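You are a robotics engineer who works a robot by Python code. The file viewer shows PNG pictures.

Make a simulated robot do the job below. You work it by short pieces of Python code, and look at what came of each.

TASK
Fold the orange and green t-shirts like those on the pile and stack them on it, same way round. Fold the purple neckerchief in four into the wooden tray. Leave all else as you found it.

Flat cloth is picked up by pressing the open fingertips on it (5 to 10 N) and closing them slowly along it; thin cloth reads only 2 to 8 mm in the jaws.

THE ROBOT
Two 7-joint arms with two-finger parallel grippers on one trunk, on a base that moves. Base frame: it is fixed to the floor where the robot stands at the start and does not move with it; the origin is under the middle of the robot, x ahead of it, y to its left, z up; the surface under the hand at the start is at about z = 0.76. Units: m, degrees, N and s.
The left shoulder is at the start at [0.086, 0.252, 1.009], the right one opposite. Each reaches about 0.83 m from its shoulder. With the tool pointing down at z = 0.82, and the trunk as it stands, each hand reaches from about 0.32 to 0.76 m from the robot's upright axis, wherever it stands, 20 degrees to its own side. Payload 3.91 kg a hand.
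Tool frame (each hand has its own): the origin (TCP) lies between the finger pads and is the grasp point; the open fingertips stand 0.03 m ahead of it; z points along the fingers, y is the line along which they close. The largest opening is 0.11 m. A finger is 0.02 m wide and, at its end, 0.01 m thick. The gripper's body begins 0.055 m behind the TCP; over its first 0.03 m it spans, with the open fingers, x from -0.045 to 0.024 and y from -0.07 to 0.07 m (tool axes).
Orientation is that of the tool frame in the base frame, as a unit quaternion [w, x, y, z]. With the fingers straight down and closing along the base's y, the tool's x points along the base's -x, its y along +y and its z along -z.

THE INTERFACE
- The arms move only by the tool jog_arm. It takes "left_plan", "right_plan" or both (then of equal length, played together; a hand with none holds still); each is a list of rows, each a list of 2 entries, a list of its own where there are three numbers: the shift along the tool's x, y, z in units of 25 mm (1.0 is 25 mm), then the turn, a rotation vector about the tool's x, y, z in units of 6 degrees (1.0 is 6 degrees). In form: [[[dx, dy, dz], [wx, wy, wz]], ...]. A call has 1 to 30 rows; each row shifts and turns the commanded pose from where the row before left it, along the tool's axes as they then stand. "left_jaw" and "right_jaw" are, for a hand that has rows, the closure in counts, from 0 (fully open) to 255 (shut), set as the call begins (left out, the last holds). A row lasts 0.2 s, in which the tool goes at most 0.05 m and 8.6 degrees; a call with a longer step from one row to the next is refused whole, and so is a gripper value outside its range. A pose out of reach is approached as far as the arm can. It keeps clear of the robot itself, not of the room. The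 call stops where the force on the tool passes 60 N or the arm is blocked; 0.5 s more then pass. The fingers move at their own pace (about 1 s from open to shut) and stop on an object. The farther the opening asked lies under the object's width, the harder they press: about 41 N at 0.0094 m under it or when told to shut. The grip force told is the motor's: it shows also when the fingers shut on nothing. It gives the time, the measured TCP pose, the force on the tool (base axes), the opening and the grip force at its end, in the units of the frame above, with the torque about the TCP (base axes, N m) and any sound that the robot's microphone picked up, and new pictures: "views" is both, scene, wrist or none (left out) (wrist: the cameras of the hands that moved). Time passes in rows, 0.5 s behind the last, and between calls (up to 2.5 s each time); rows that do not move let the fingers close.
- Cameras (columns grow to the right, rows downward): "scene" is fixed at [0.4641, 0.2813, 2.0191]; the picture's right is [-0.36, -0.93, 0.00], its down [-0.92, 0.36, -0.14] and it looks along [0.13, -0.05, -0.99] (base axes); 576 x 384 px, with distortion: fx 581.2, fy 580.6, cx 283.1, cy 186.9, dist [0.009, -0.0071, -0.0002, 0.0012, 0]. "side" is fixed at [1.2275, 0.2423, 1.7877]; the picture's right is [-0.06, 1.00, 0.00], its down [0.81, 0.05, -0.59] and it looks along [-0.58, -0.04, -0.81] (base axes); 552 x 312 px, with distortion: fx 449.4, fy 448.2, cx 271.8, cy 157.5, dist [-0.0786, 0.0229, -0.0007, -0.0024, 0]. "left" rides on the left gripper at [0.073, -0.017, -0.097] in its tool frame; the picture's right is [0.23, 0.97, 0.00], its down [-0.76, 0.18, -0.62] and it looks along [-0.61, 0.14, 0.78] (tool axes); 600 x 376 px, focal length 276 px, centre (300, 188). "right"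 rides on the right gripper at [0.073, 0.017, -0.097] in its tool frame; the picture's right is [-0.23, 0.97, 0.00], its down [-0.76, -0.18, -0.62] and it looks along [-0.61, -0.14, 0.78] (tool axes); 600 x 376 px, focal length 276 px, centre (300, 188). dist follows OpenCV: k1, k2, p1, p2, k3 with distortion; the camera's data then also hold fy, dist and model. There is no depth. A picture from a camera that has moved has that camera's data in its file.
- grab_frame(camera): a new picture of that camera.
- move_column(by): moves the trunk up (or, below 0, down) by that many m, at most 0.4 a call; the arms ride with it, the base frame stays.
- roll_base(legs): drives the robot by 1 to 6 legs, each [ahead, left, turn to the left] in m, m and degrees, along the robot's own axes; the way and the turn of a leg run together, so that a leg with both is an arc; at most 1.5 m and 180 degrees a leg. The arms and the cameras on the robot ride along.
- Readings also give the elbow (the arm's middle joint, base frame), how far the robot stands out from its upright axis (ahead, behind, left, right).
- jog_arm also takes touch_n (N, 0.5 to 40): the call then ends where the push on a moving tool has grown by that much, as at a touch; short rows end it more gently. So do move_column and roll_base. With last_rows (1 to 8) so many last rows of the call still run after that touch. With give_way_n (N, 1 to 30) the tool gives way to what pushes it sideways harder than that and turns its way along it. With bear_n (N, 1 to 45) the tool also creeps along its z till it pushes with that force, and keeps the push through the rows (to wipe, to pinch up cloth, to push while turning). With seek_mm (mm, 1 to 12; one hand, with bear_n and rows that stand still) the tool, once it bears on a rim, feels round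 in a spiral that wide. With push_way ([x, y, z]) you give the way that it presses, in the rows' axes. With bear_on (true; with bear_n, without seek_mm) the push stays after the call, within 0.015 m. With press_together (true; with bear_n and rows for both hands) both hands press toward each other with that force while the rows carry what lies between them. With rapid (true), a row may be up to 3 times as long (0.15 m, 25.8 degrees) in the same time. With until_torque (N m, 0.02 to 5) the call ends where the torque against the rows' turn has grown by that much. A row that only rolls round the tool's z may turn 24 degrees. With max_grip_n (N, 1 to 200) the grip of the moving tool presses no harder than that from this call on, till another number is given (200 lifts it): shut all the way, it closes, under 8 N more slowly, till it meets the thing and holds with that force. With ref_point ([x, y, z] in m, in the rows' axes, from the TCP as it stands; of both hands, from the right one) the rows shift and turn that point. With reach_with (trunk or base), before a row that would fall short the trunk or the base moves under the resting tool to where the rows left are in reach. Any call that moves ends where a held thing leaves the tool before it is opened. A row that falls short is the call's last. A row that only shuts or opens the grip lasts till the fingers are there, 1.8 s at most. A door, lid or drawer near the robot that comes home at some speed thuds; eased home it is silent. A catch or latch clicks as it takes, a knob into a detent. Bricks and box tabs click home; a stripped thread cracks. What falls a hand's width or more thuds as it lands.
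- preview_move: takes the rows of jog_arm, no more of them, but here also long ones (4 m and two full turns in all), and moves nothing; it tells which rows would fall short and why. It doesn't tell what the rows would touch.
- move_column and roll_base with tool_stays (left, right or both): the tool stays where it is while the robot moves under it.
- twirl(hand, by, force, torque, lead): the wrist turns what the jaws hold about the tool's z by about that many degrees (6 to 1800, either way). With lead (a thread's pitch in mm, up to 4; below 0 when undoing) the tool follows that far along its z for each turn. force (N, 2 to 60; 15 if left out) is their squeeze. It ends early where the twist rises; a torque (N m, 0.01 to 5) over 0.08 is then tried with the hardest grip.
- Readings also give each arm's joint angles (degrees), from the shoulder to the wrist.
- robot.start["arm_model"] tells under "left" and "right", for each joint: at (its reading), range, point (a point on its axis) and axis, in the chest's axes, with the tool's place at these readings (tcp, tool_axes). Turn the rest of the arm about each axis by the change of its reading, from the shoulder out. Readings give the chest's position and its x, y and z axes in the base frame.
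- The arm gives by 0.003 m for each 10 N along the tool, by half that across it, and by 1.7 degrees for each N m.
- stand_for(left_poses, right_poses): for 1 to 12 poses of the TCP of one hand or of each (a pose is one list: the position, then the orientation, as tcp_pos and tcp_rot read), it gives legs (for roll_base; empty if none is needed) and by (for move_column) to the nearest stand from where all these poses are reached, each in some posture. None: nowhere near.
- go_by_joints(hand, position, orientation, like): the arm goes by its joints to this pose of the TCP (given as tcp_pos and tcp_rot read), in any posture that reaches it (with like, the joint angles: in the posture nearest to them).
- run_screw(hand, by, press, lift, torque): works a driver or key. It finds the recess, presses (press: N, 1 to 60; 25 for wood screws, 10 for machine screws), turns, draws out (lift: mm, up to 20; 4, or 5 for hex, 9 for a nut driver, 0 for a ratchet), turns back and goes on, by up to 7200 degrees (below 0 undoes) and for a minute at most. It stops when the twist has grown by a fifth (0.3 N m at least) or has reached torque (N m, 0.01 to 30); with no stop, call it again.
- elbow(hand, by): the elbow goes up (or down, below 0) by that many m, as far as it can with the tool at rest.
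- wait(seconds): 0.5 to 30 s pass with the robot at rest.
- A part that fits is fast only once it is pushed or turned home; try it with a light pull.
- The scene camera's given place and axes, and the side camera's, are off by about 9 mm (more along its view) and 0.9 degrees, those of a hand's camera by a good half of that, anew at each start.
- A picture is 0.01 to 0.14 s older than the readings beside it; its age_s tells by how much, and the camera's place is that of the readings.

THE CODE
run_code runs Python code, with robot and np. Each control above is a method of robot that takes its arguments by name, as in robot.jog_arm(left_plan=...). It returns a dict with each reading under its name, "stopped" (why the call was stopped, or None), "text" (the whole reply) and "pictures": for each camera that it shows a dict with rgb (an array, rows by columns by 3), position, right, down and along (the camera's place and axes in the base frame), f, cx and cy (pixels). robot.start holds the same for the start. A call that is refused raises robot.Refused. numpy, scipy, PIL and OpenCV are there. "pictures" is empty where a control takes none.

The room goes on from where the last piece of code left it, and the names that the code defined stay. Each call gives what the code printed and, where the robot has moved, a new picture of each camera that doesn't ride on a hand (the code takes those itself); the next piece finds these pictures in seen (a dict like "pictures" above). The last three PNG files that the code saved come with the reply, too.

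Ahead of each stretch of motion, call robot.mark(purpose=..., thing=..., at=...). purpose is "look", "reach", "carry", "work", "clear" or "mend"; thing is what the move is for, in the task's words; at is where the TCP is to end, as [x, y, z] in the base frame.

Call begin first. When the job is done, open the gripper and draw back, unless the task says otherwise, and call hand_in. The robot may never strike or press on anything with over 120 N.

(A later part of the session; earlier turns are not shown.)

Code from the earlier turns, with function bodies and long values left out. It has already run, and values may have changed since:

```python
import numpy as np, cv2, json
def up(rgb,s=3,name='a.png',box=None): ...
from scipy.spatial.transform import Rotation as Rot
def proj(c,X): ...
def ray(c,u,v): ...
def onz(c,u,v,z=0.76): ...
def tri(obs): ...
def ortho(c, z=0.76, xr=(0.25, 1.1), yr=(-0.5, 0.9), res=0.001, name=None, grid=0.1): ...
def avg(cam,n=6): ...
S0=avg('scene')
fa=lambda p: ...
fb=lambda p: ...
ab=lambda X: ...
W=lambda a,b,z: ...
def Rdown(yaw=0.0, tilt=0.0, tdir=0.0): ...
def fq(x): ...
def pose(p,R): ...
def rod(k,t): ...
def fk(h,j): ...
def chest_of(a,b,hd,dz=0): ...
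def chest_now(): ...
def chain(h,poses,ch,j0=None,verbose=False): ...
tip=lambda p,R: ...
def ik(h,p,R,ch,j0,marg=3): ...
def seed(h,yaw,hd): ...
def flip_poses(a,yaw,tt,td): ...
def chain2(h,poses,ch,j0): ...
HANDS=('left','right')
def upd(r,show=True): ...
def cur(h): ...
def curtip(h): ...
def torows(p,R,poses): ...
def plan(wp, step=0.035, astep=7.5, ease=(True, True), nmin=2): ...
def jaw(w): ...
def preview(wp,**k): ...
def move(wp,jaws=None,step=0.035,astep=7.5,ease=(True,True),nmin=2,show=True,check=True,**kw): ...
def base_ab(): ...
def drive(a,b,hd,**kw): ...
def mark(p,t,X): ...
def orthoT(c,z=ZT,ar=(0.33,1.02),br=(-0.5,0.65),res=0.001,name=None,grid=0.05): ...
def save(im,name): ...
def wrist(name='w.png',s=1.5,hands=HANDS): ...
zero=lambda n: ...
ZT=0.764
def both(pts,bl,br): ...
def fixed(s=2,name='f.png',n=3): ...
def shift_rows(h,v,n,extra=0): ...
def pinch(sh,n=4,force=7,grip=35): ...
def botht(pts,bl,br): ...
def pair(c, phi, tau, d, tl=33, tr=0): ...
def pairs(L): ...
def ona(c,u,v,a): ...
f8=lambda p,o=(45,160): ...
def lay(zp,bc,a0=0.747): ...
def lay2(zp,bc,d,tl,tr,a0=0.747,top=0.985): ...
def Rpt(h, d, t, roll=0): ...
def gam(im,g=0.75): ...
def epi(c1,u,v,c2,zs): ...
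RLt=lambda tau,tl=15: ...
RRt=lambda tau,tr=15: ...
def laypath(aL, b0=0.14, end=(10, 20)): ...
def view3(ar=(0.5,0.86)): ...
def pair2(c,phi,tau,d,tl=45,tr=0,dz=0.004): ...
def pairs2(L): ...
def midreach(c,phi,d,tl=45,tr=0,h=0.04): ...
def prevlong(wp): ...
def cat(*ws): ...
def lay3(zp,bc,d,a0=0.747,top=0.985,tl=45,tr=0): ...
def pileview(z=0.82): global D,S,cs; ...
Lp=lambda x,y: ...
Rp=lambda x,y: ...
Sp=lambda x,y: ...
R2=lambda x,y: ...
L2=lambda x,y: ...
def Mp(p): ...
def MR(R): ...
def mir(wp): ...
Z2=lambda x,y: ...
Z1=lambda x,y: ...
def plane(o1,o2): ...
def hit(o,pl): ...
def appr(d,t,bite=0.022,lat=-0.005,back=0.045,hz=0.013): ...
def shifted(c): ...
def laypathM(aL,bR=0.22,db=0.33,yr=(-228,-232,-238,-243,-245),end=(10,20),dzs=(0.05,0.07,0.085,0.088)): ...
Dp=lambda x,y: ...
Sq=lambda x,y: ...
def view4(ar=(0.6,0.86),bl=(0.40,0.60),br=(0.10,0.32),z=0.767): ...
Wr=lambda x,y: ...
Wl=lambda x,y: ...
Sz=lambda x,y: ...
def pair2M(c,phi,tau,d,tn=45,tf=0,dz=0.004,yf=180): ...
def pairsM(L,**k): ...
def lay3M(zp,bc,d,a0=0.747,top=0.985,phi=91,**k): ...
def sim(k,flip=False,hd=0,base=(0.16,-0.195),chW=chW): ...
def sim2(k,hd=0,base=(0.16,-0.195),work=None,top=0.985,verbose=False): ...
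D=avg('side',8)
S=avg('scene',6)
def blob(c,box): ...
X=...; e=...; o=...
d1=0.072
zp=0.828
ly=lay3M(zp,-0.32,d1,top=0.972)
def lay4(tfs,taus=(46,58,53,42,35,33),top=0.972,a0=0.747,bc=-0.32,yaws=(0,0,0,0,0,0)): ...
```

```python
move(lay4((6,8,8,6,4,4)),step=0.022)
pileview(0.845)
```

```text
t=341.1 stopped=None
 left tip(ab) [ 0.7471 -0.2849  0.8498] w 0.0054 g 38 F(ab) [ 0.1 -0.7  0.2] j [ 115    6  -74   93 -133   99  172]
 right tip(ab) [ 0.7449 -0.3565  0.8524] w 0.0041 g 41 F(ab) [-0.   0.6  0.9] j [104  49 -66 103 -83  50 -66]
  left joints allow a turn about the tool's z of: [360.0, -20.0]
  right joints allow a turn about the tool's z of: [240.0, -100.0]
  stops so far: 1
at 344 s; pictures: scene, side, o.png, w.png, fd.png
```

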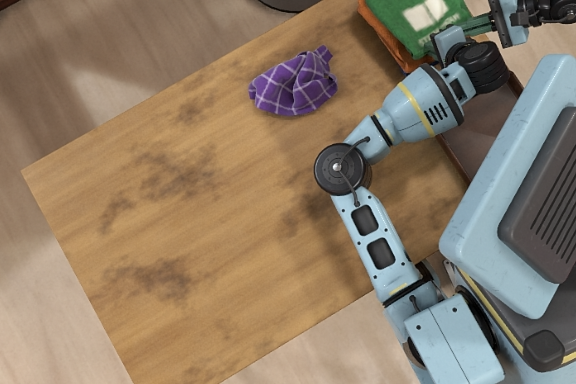

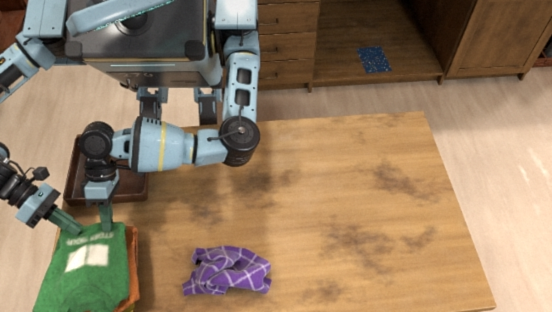

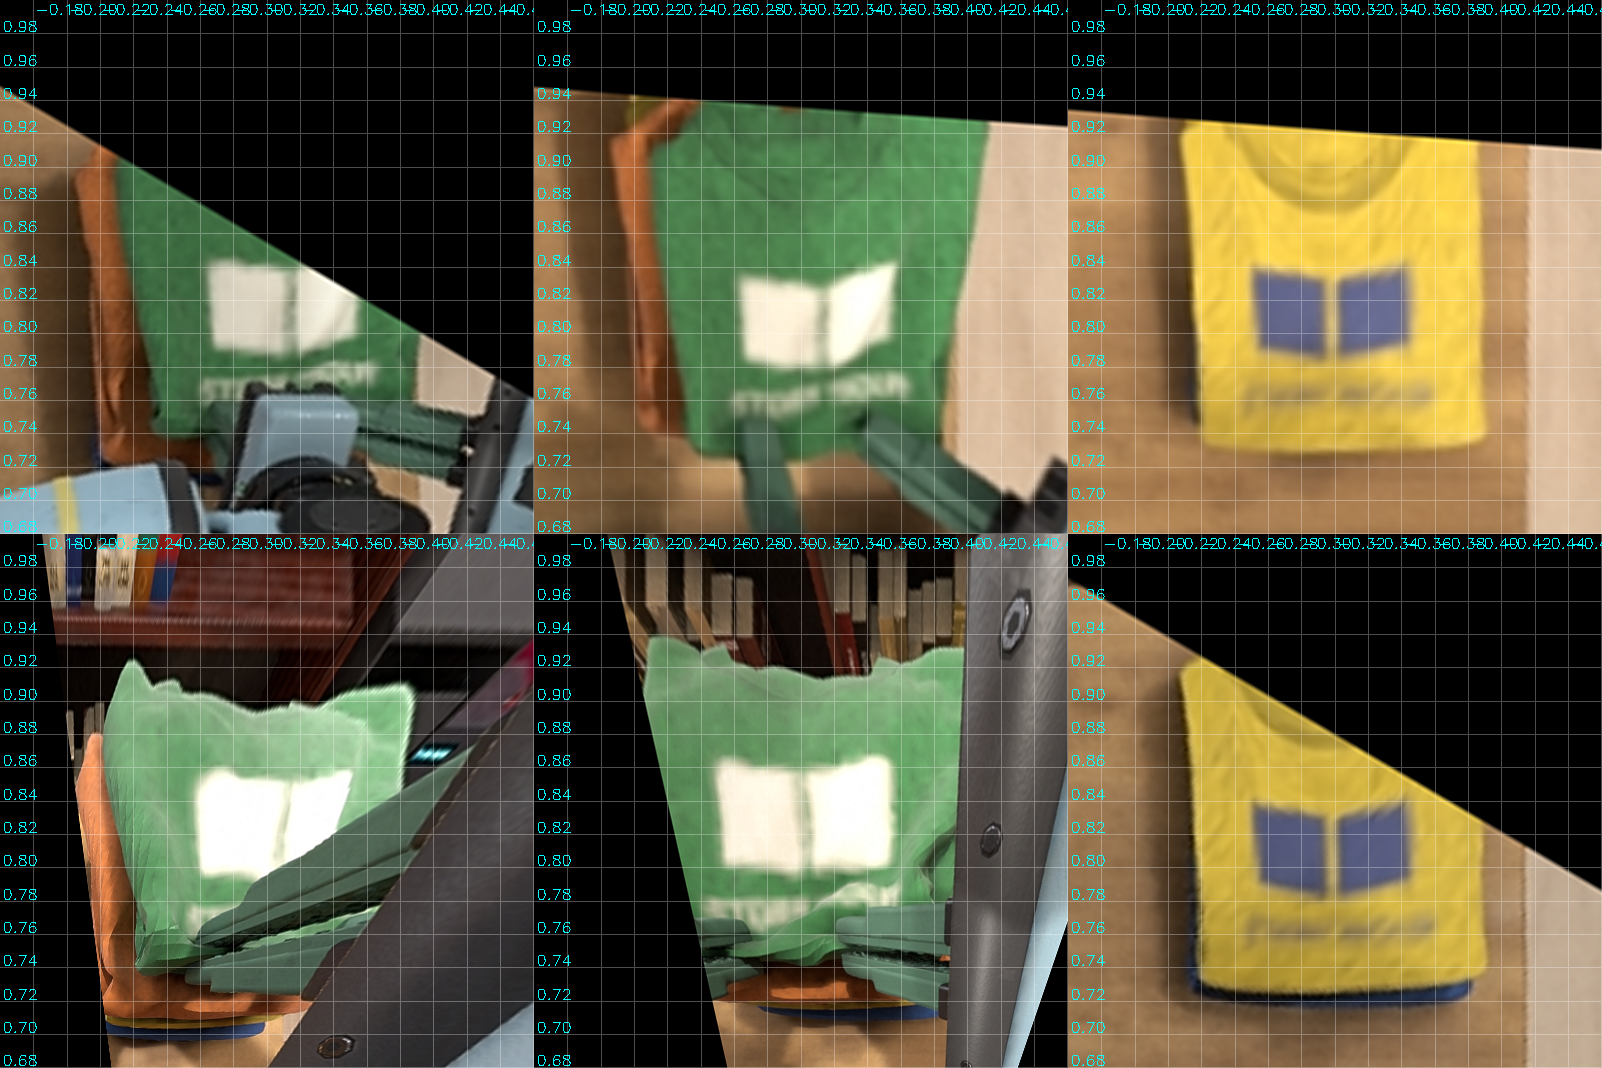

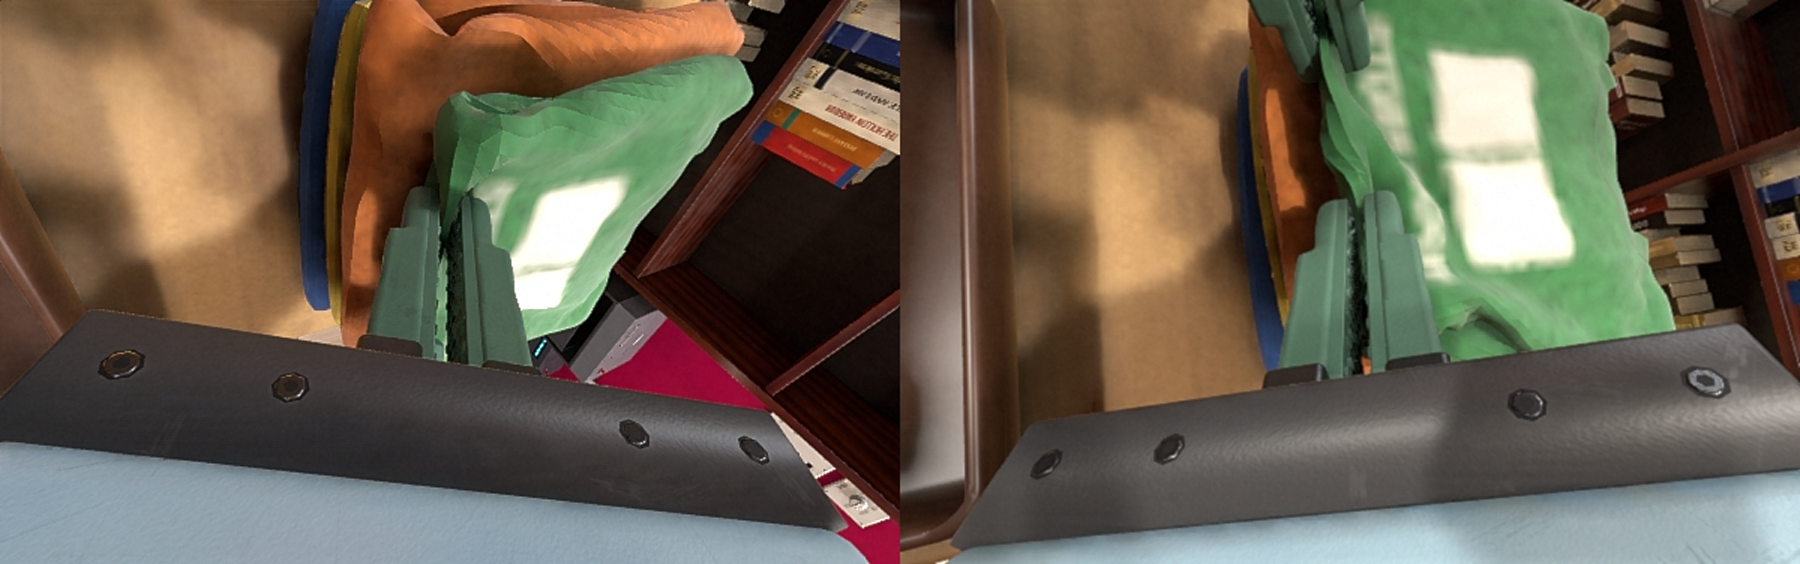

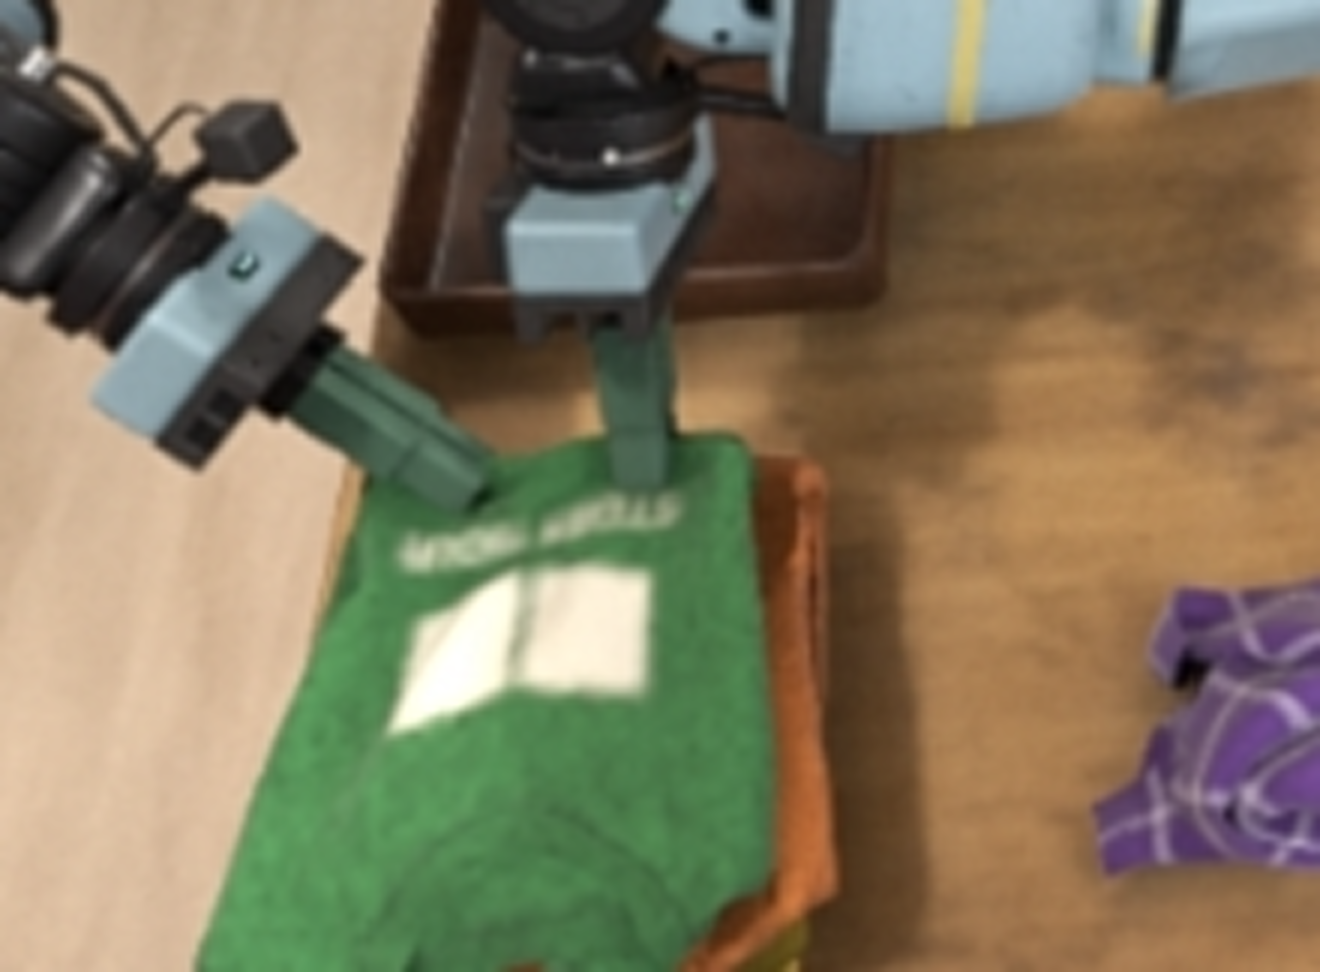

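```python
pl,pr=ab(curtip('left')),ab(curtip('right'))
Rl,Rr=cur('left')[1],cur('right')[1]
Rl2=Rl*Rot.from_euler('z',5,degrees=True)
print(np.degrees((Rl2*Rl.inv()).as_rotvec()))
w1={'left':[(W(pl[0]-0.015,pl[1],pl[2]+0.002),Rl2)],'right':[(W(pr[0]-0.015,pr[1],pr[2]+0.002),Rr)]}
w2={'left':[(W(pl[0]-0.042,pl[1]+0.012,pl[2]+0.038),Rl*Rot.from_euler('z',14,degrees=True)),(W(0.72,-0.15,0.95),Rdown(215,33,0)),(W(0.80,-0.02,0.93),Rdown(165,38,0))],
    'right':[(W(pr[0]-0.042,pr[1]-0.012,pr[2]+0.038),Rr),(W(0.70,-0.36,0.95),Rdown(-100,50,50)),(W(0.72,-0.29,1.0),Rpt('right',62,62))]}
prevlong({h:w1[h]+w2[h] for h in HANDS})
```

```text
[ 2.75564085  0.11989661 -4.17037987]
every row is in reach
at 346 s; pictures: scene, side
```

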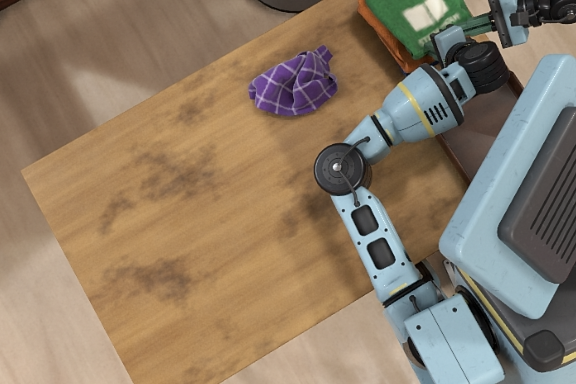

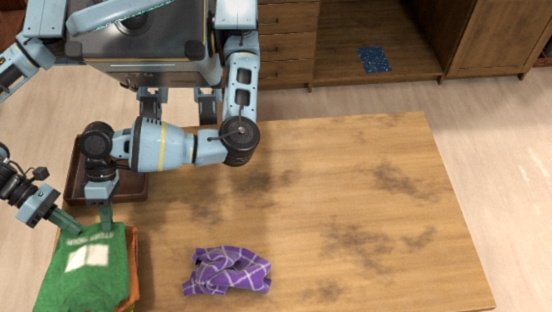

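```python
mark('clear','green t-shirt',W(0.70,-0.29,0.89))
move(w1,jaws={'left':0.036,'right':0.036},step=0.004,nmin=4,show=False)
move(w2)
pileview(0.85)
```

```text
t=351.4 stopped=None
 left tip(ab) [ 0.8    -0.0194  0.9306] w 0.0354 g 0 F(ab) [-0.5 -0.4  0.4] j [ 134   47  -84  110 -116   85   53]
 right tip(ab) [ 0.7196 -0.29    1.    ] w 0.0360 g 0 F(ab) [0.  0.  0.9] j [116  44 -61 109 -85  52  -4]
  left joints allow a turn about the tool's z of: [230.0, -140.0]
  right joints allow a turn about the tool's z of: [180.0, -160.0]
  stops so far: 1
at 351 s; pictures: scene, side, o.png, w.png, fd.png
```

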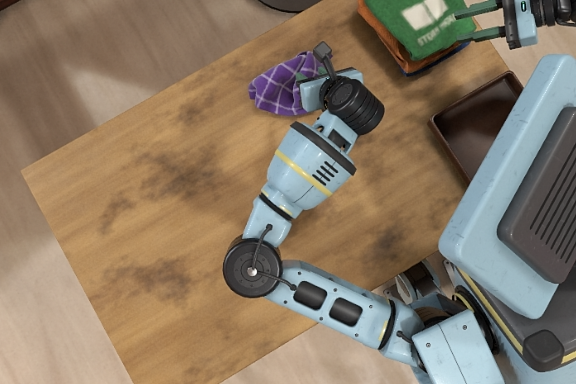

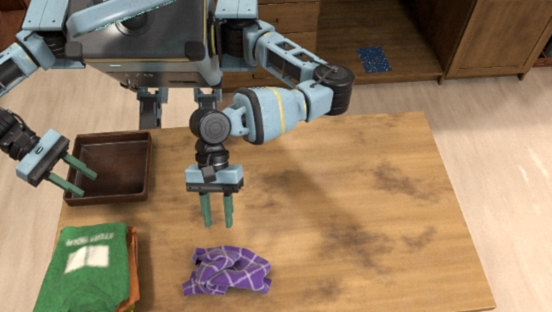

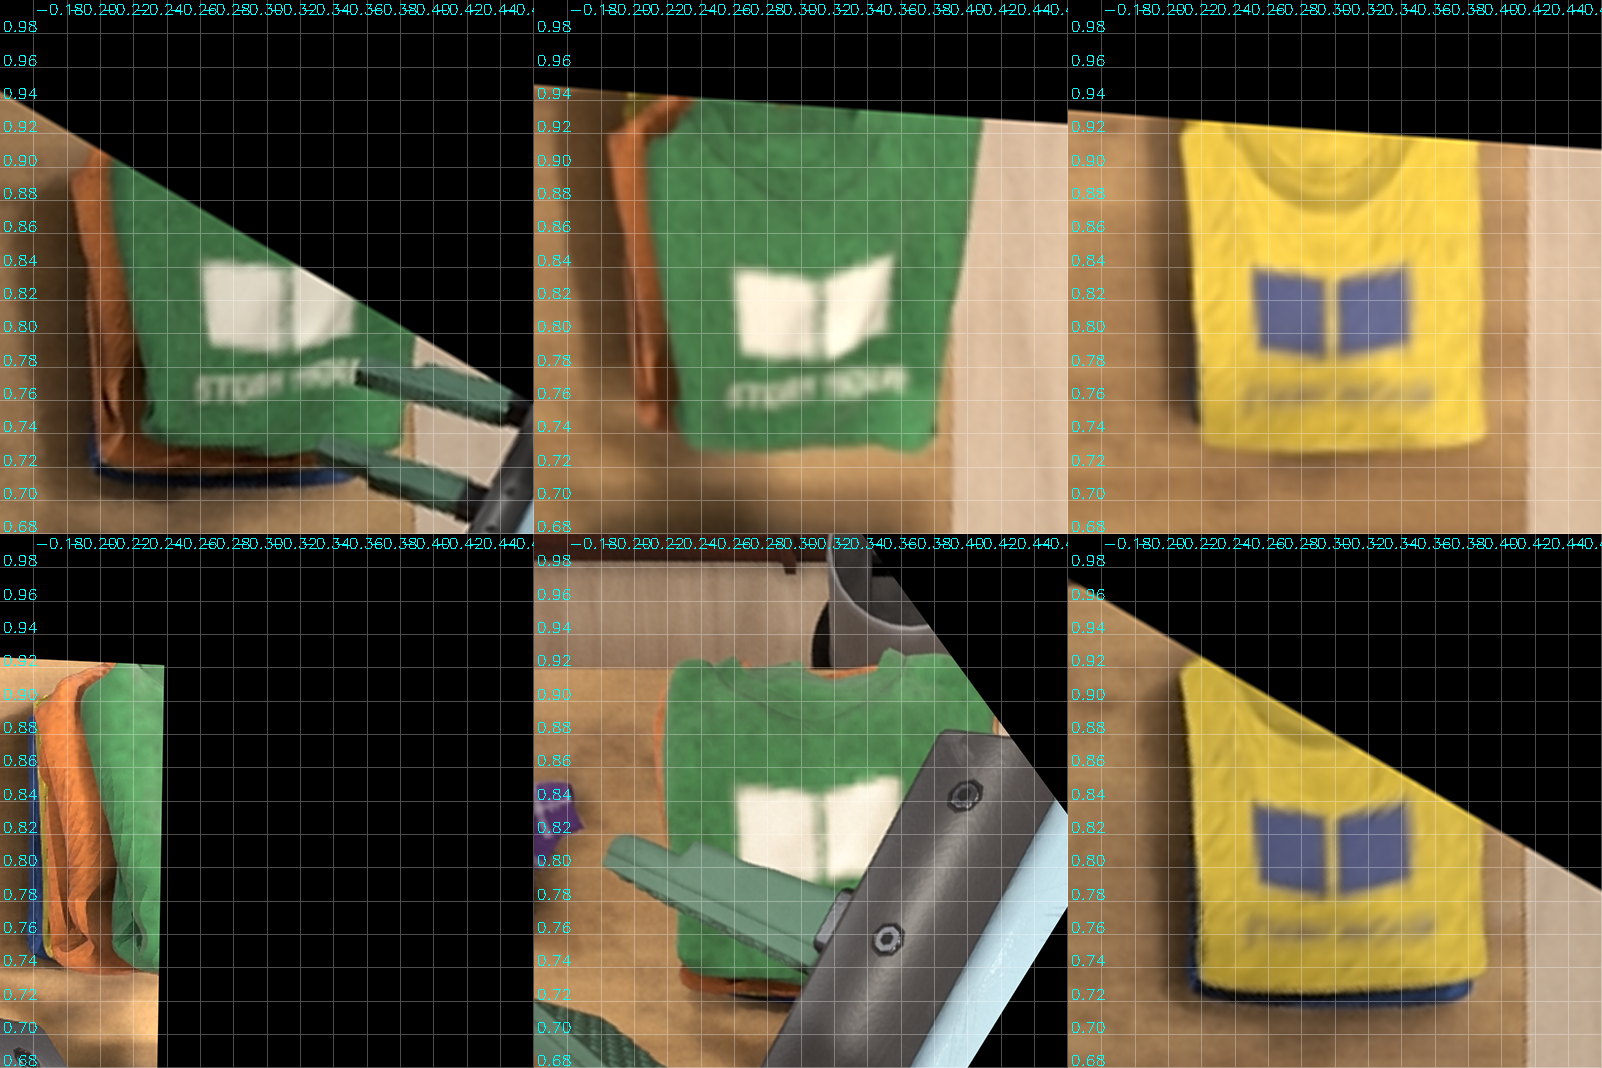

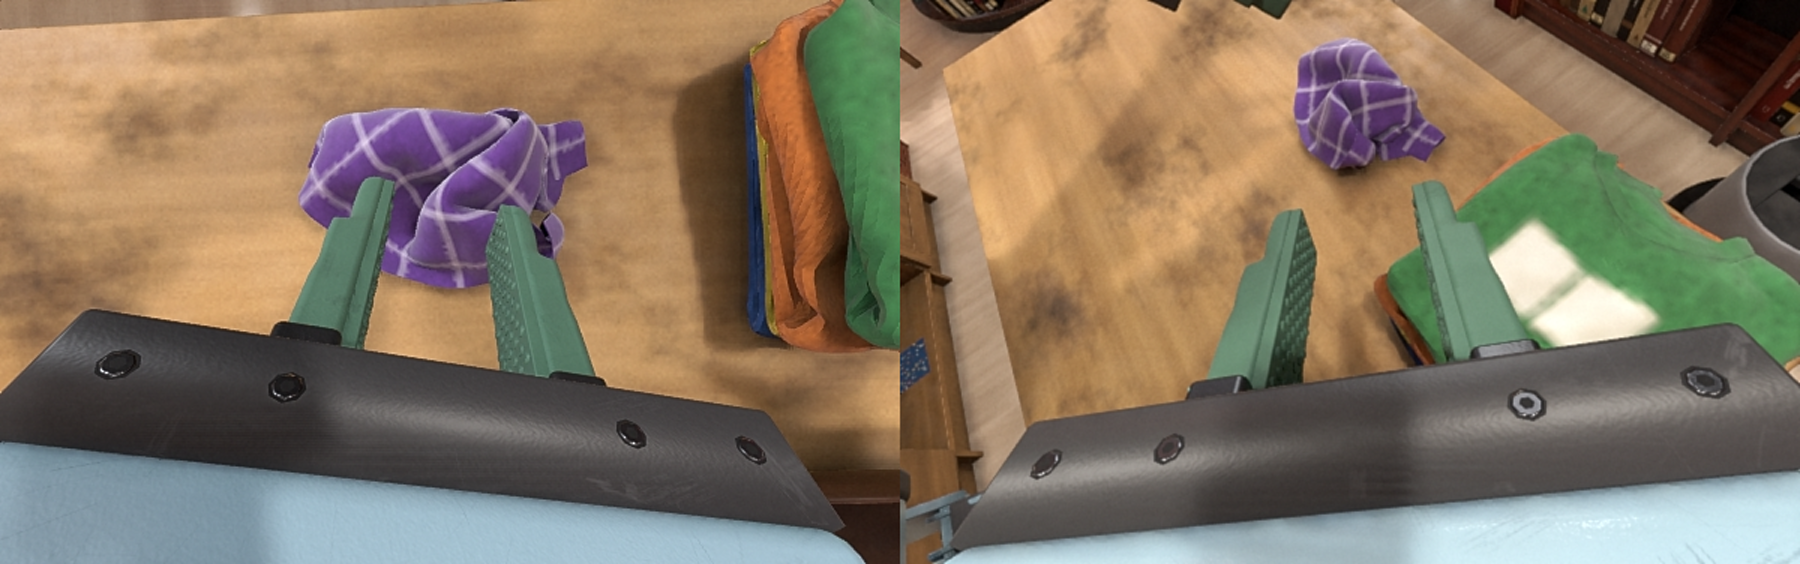

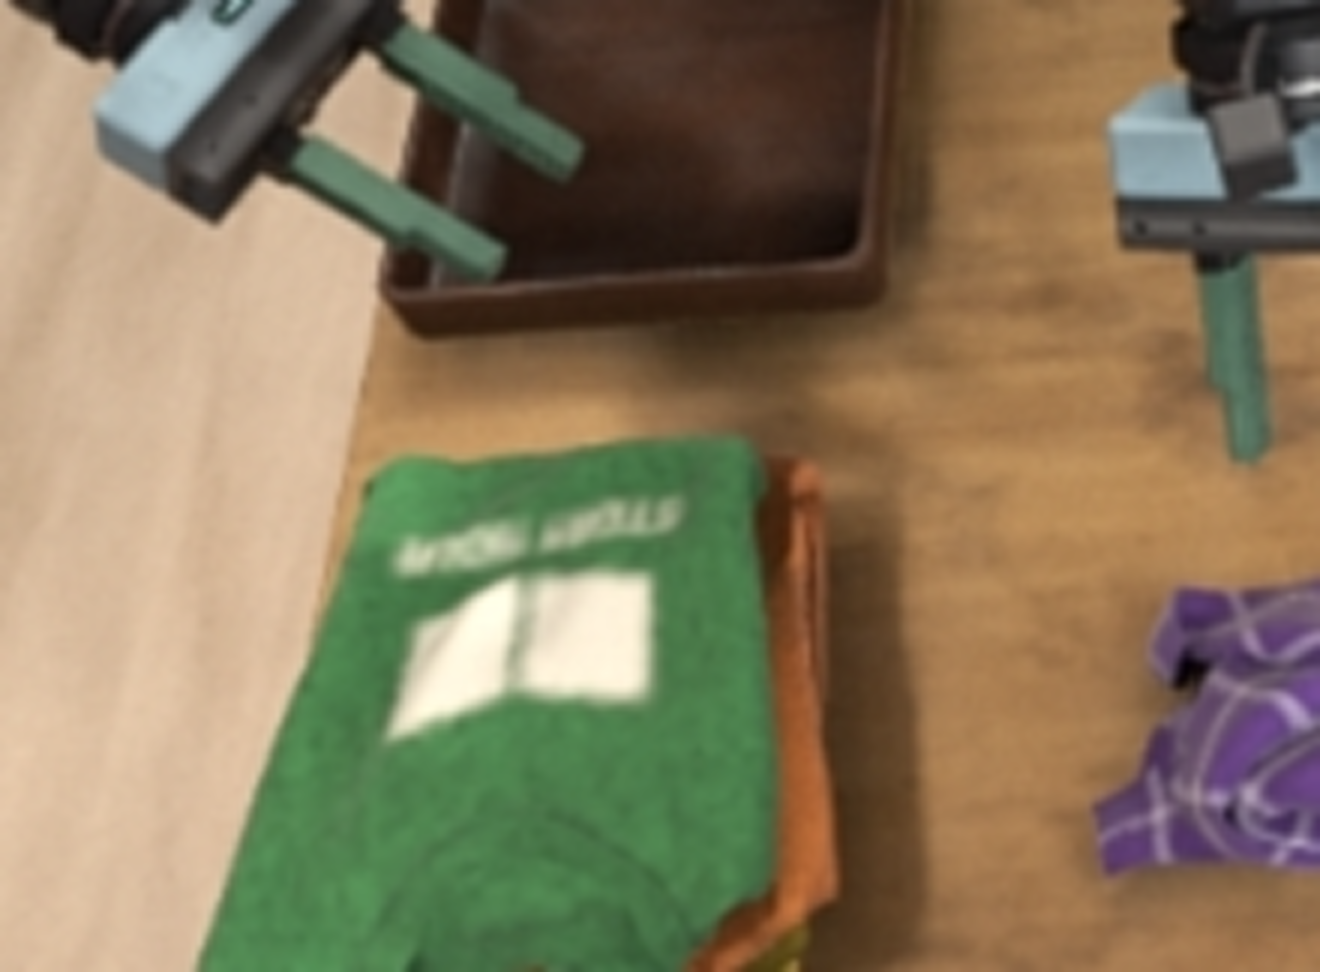

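```python
cl=avg('left',8);cr=avg('right',8);S=avg('scene',6);D=avg('side',8)
up(gam(cl['rgb'],0.8),7,'a.png',(190,55,405,205))
up(gam(cr['rgb'],0.8),11,'b.png',(252,15,375,125))
a1=cv2.resize(gam(S0['rgb'],0.8)[35:125,240:350],None,fx=8,fy=8,interpolation=cv2.INTER_CUBIC)
a0=cv2.resize(gam(D['rgb'],0.8)[222:312,172:282],None,fx=8,fy=8,interpolation=cv2.INTER_CUBIC)
save(np.hstack([a1,a0]),'c.png')
```

```text
at 351 s; pictures: a.png, b.png, c.png
```

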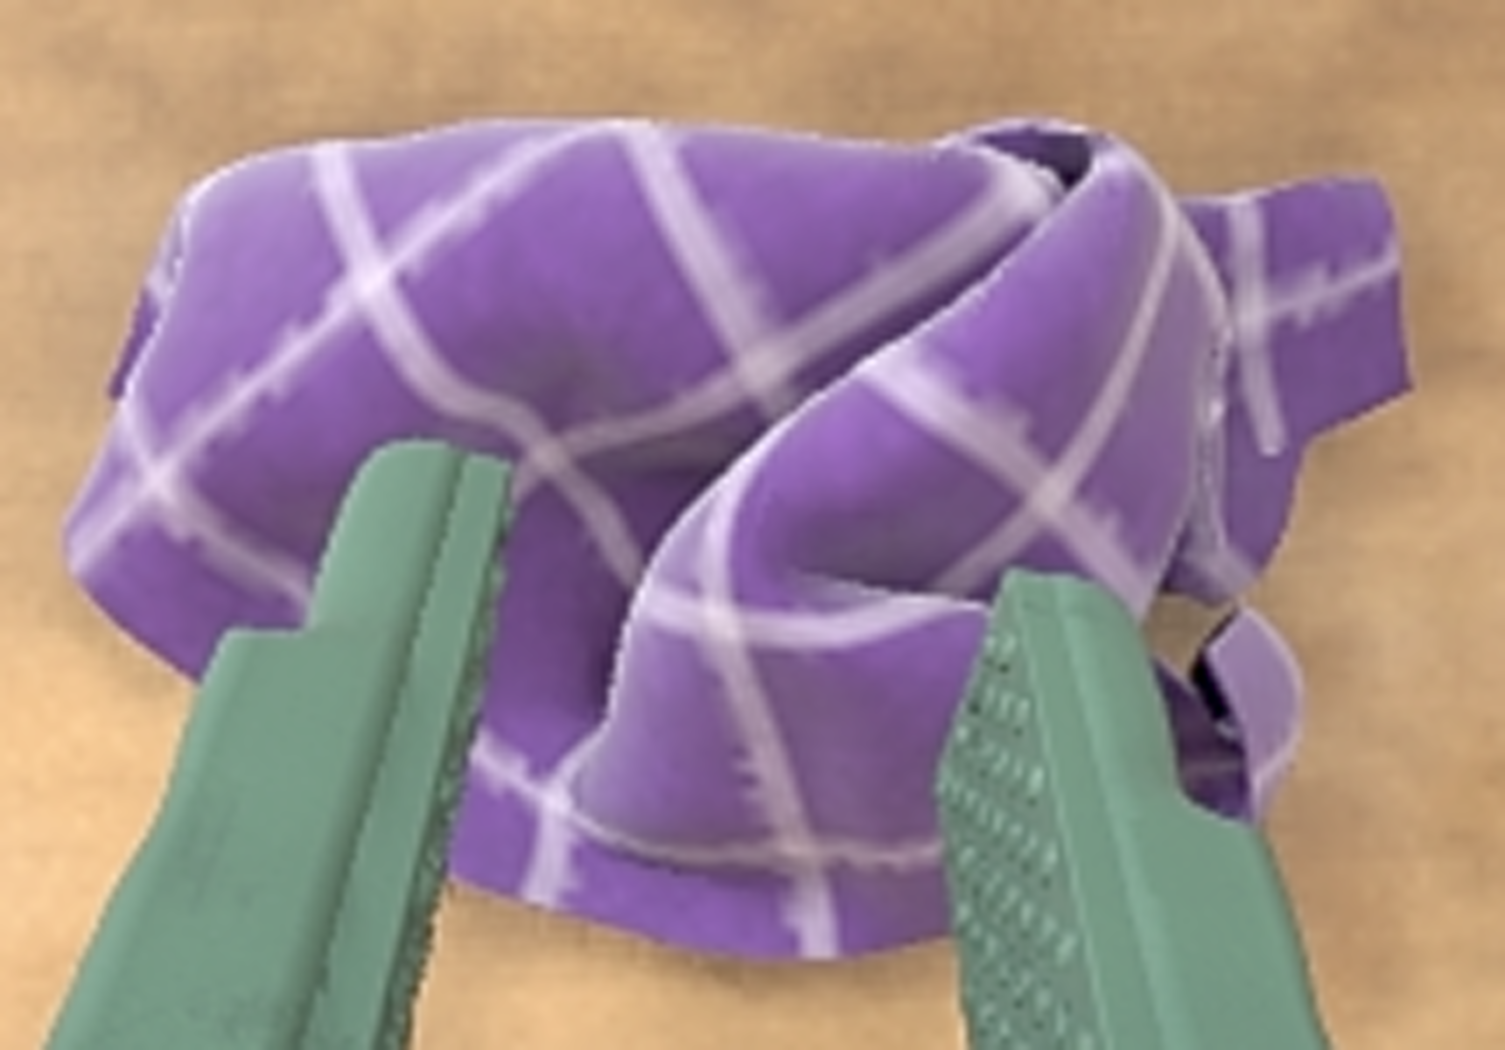

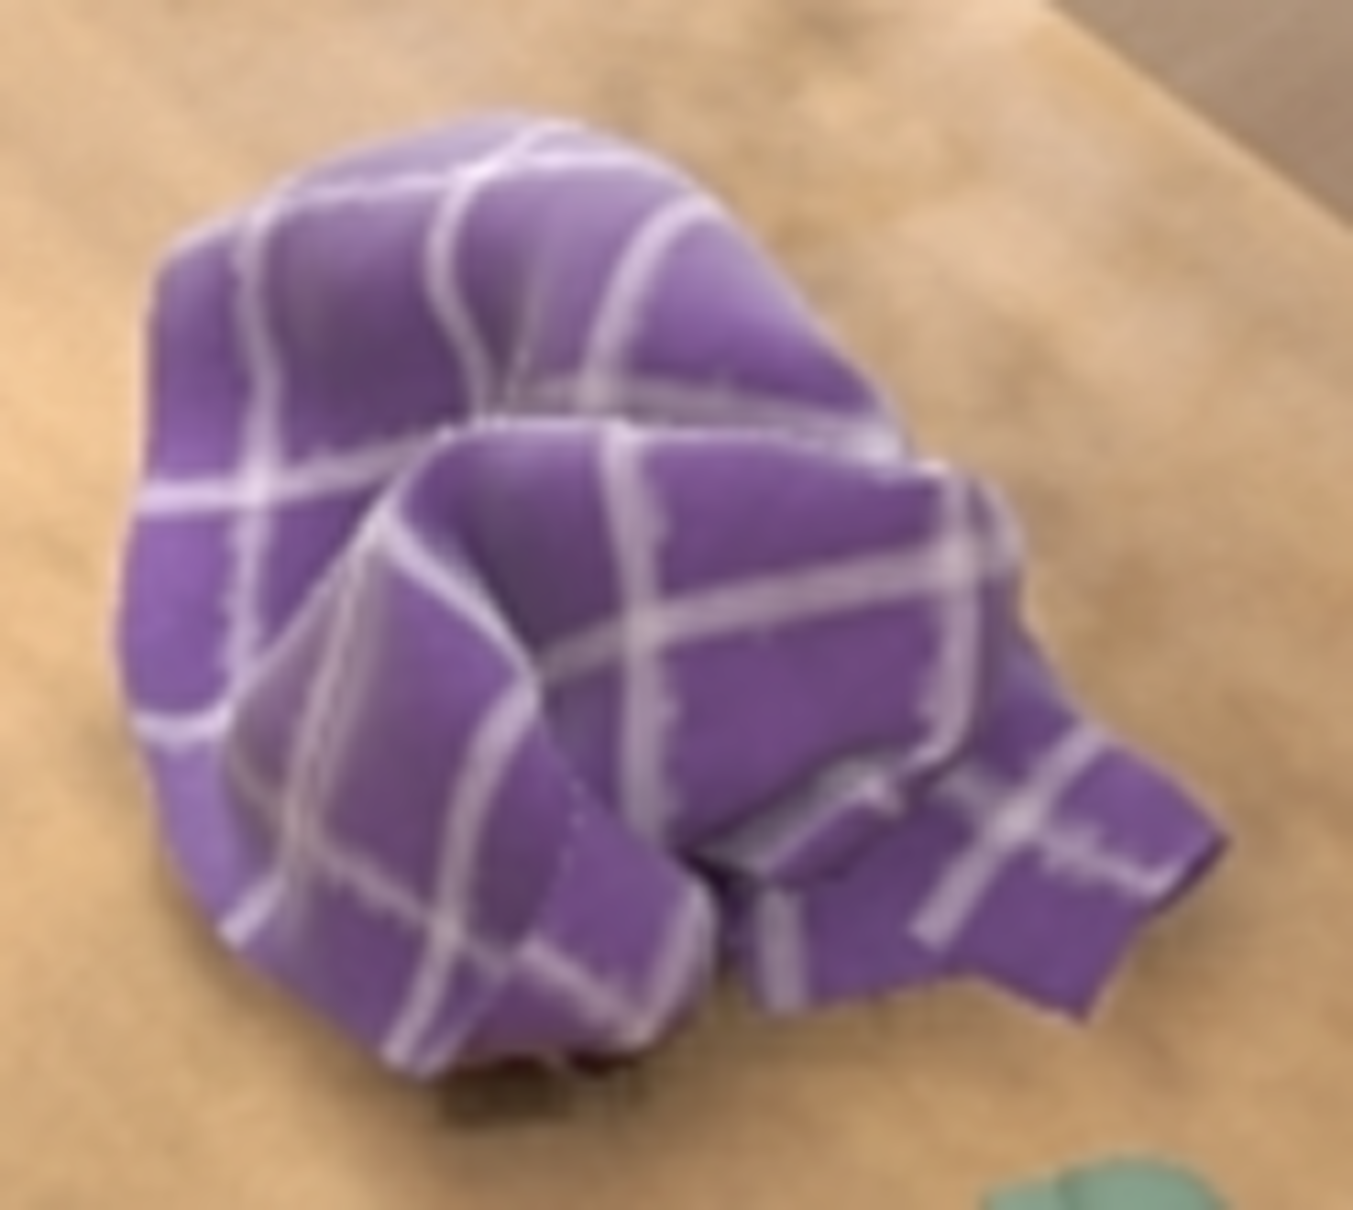

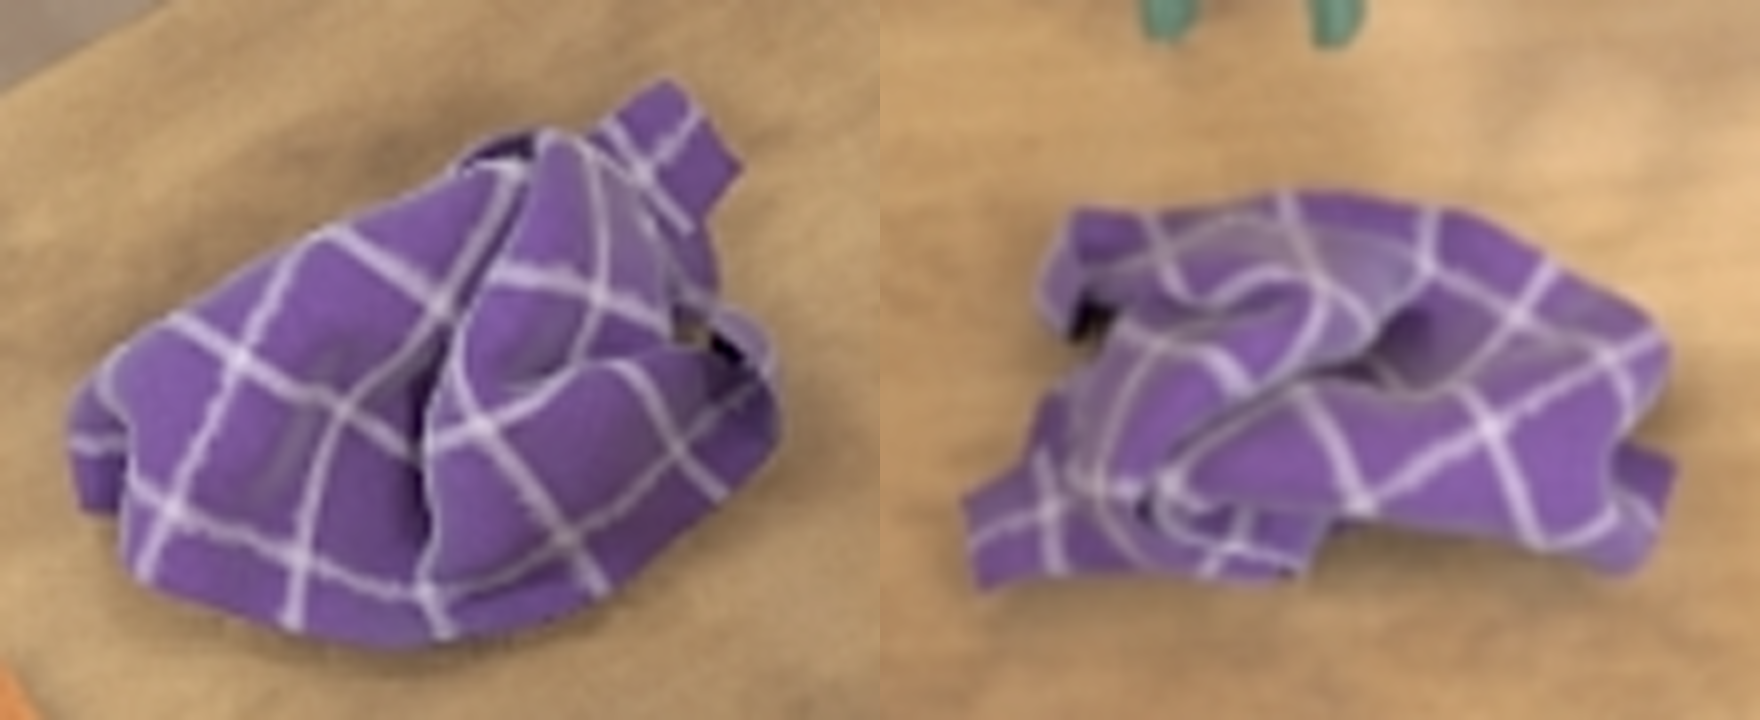

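```python
Lp=lambda x,y:(cl,190+(x+.5)/7-.5,55+(y+.5)/7-.5)
Rp=lambda x,y:(cr,252+(x+.5)/11-.5,15+(y+.5)/11-.5)
Sp=lambda x,y:(S0,240+(x+.5)/8-.5,35+(y+.5)/8-.5)
Dq=lambda x,y:(D,172+(x-880+.5)/8-.5,222+(y+.5)/8-.5)
P={}
for n,o in dict(NR=[Sp(780,440),Dq(1075,210),Rp(425,1078)],e5=[Sp(725,495),Dq(1150,215),Rp(395,1055)],e4=[Sp(605,592),Dq(1287,195),Rp(235,940),Lp(822,955)],e3=[Sp(445,638),Dq(1432,210),Rp(135,718),Lp(540,900)],e2=[Sp(293,630),Dq(1553,262),Rp(138,500)],e1=[Sp(145,580),Dq(1660,335),Lp(75,562)],
 x1=[Sp(175,515),Dq(1607,360),Lp(155,485),Rp(250,220)],x2=[Sp(305,565),Dq(1520,320),Rp(255,490)],x12=[Sp(238,355),Dq(1490,425),Lp(370,285),Rp(465,180)],x5=[Sp(680,445),Dq(1175,275)],x4=[Sp(570,545),Lp(795,860)],
 NL=[Sp(85,510),Dq(1675,460),Lp(112,395)],NLl=[Sp(72,445),Dq(1655,525),Lp(152,285)],FR=[Sp(742,168),Dq(965,500),Lp(1410,385),Rp(1085,1020)],FR2=[Sp(675,80),Dq(980,590),Lp(1385,182),Rp(1228,840)],curl=[Sp(700,292),Dq(1075,335),Lp(1238,608)]).items():
    X,e=tri(o);P[n]=X;print(n,ab(X).round(3),np.round(e,3))
for a,b in (('e5','e4'),('e4','e3'),('e3','e2'),('e2','e1'),('x1','x2'),('x1','x12'),('NR','e5')): print(a,b,np.linalg.norm(P[a]-P[b]).round(3))
```

```text
NR [ 0.78  -0.093  0.785] [0.001 0.001 0.001]
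e5 [ 0.779 -0.074  0.772] [0.003 0.002 0.004]
e4 [ 0.774 -0.029  0.765] [0.005 0.002 0.005 0.007]
e3 [0.784 0.015 0.77 ] [0.005 0.002 0.005 0.007]
e2 [0.807 0.048 0.774] [0.004 0.002 0.005]
e1 [0.835 0.081 0.792] [0.006 0.004 0.006]
x1 [0.846 0.065 0.796] [0.006 0.002 0.008 0.005]
x2 [0.823 0.037 0.772] [0.005 0.002 0.005]
x12 [0.87  0.03  0.809] [0.004 0.002 0.008 0.005]
x5 [ 0.796 -0.069  0.768] [0.004 0.004]
x4 [ 0.785 -0.023  0.792] [0.006 0.006]
NL [0.866 0.083 0.77 ] [0.005 0.004 0.005]
NLl [0.885 0.076 0.768] [0.004 0.004 0.006]
FR [ 0.862 -0.128  0.758] [0.005 0.003 0.007 0.005]
FR2 [ 0.893 -0.122  0.767] [0.006 0.003 0.008 0.005]
curl [ 0.824 -0.09   0.792] [0.004 0.002 0.006]
e5 e4 0.045
e4 e3 0.046
e3 e2 0.04
e2 e1 0.047
x1 x2 0.044
x1 x12 0.044
NR e5 0.023
at 351 s; pictures: none, as the robot has not moved
```

```python
RLn=Rdown(90,28,-55);RRn=Rdown(-90,18,20)
w={'left':[(W(0.85,0.06,0.89),Rdown(120,32,-30)),(W(0.866,0.103,0.822),RLn)],'right':[(W(0.755,-0.15,0.94),Rdown(-100,38,45)),(W(0.775,-0.092,0.835),RRn)]}
preview(w)
prevlong({'left':w['left']+[(W(0.874,0.08,ZT),RLn)],'right':w['right']+[(W(0.787,-0.086,ZT),RRn)]})
mark('reach','purple neckerchief',W(0.874,0.08,ZT))
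move(w,jaws={'left':0.03,'right':0.03})
cl2=avg('left',6);cr2=avg('right',6)
up(gam(np.hstack([cl2['rgb'][0:240,150:450],cr2['rgb'][0:240,150:450]]),0.8),3,'w.png')
```

```text
rows 12 every row is in reach
right hand would fall short: row 3 (row 3: the arm would meet the robot's body; short by 0.036 m and 0.0 degrees; no clear posture reaches the last pose from here; it does with the base 0.1 m ahead and 0.0 to the left; it does with the tool turned by [14.0, 2.0, 4.0] degrees about the base axes; with reach_with the robot looks for a place from which the rows are in reach)
t=354.6 stopped=None
 left tip(ab) [0.8653 0.1018 0.822 ] w 0.0304 g 0 F(ab) [-0.9  0.3  0.1] j [119  53 -79  71 -80  71 -69]
 right tip(ab) [ 0.7748 -0.0918  0.8354] w 0.0301 g 0 F(ab) [-0.  -0.2  0.9] j [ 126  -13  -85   55 -104   81  -27]
  left joints allow a turn about the tool's z of: [100.0, -240.0]
  right joints allow a turn about the tool's z of: [200.0, -20.0]
  stops so far: 1
at 355 s; pictures: scene, side, w.png
```

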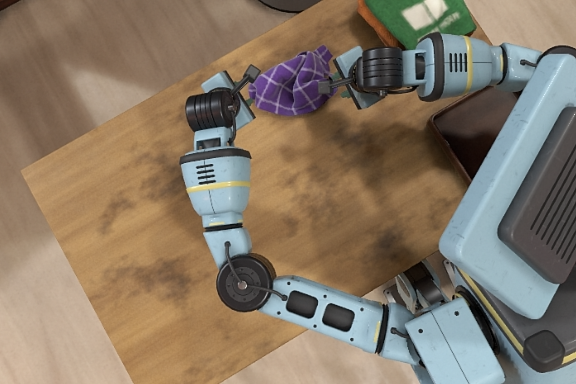

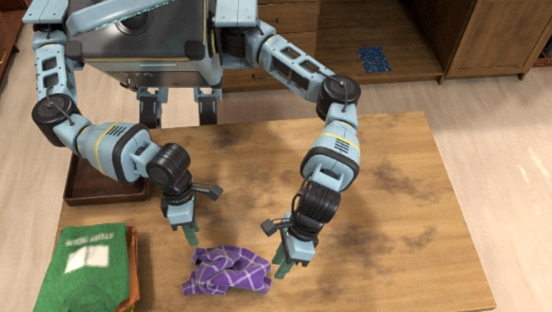

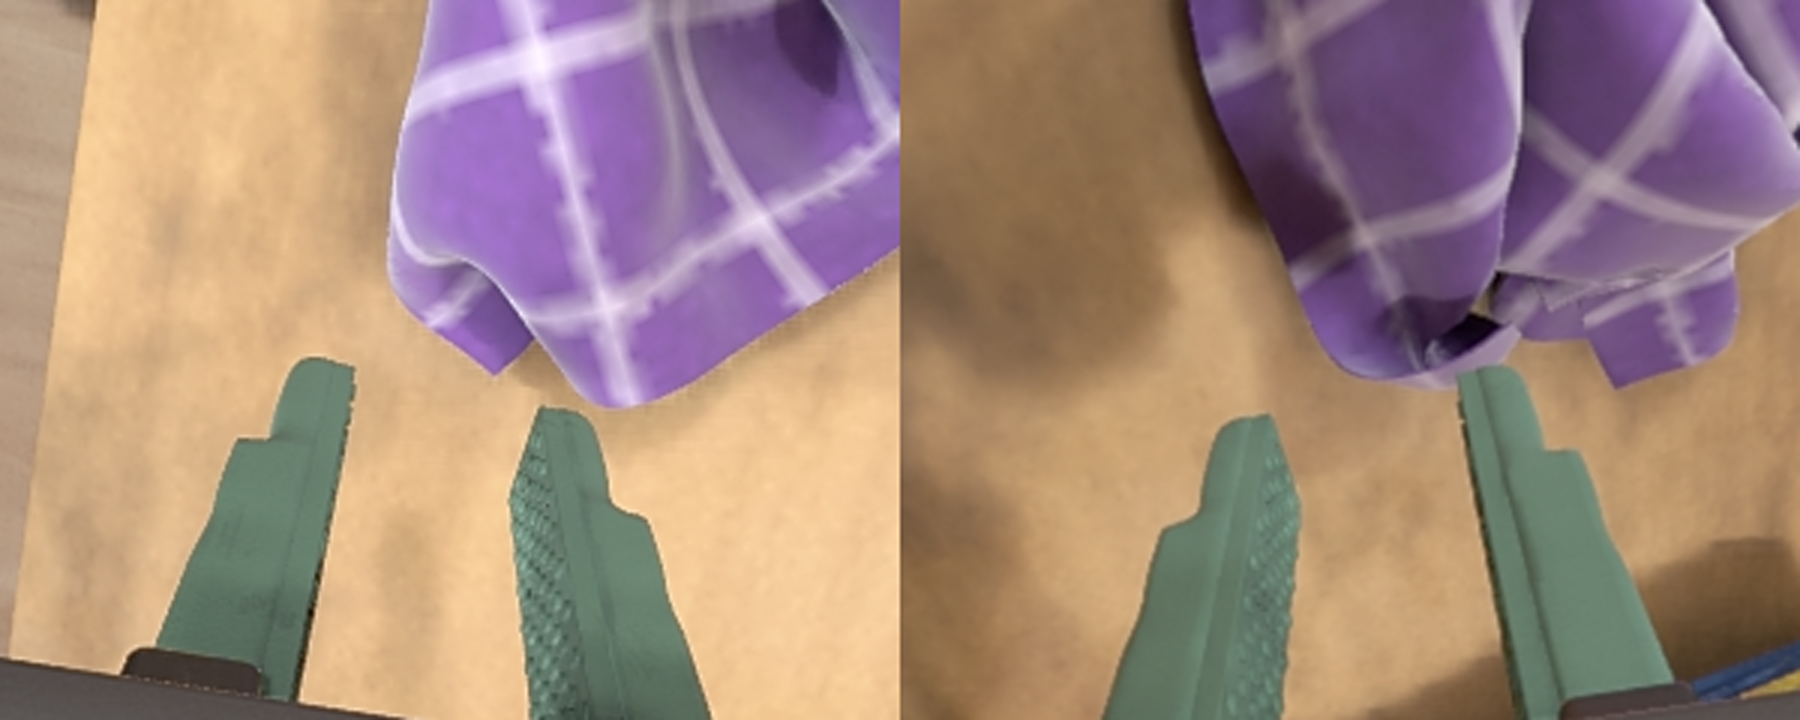

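```python
cr2=avg('right',12);cl2=avg('left',8)
up(gam(cr2['rgb'],0.6),12,'a.png',(270,70,390,145))
up(gam(cl2['rgb'],0.8),12,'b.png',(265,60,385,145))
up(gam(cl['rgb'],0.7),20,'c.png',(340,125,390,180))
```

```text
at 355 s; pictures: a.png, b.png, c.png
```

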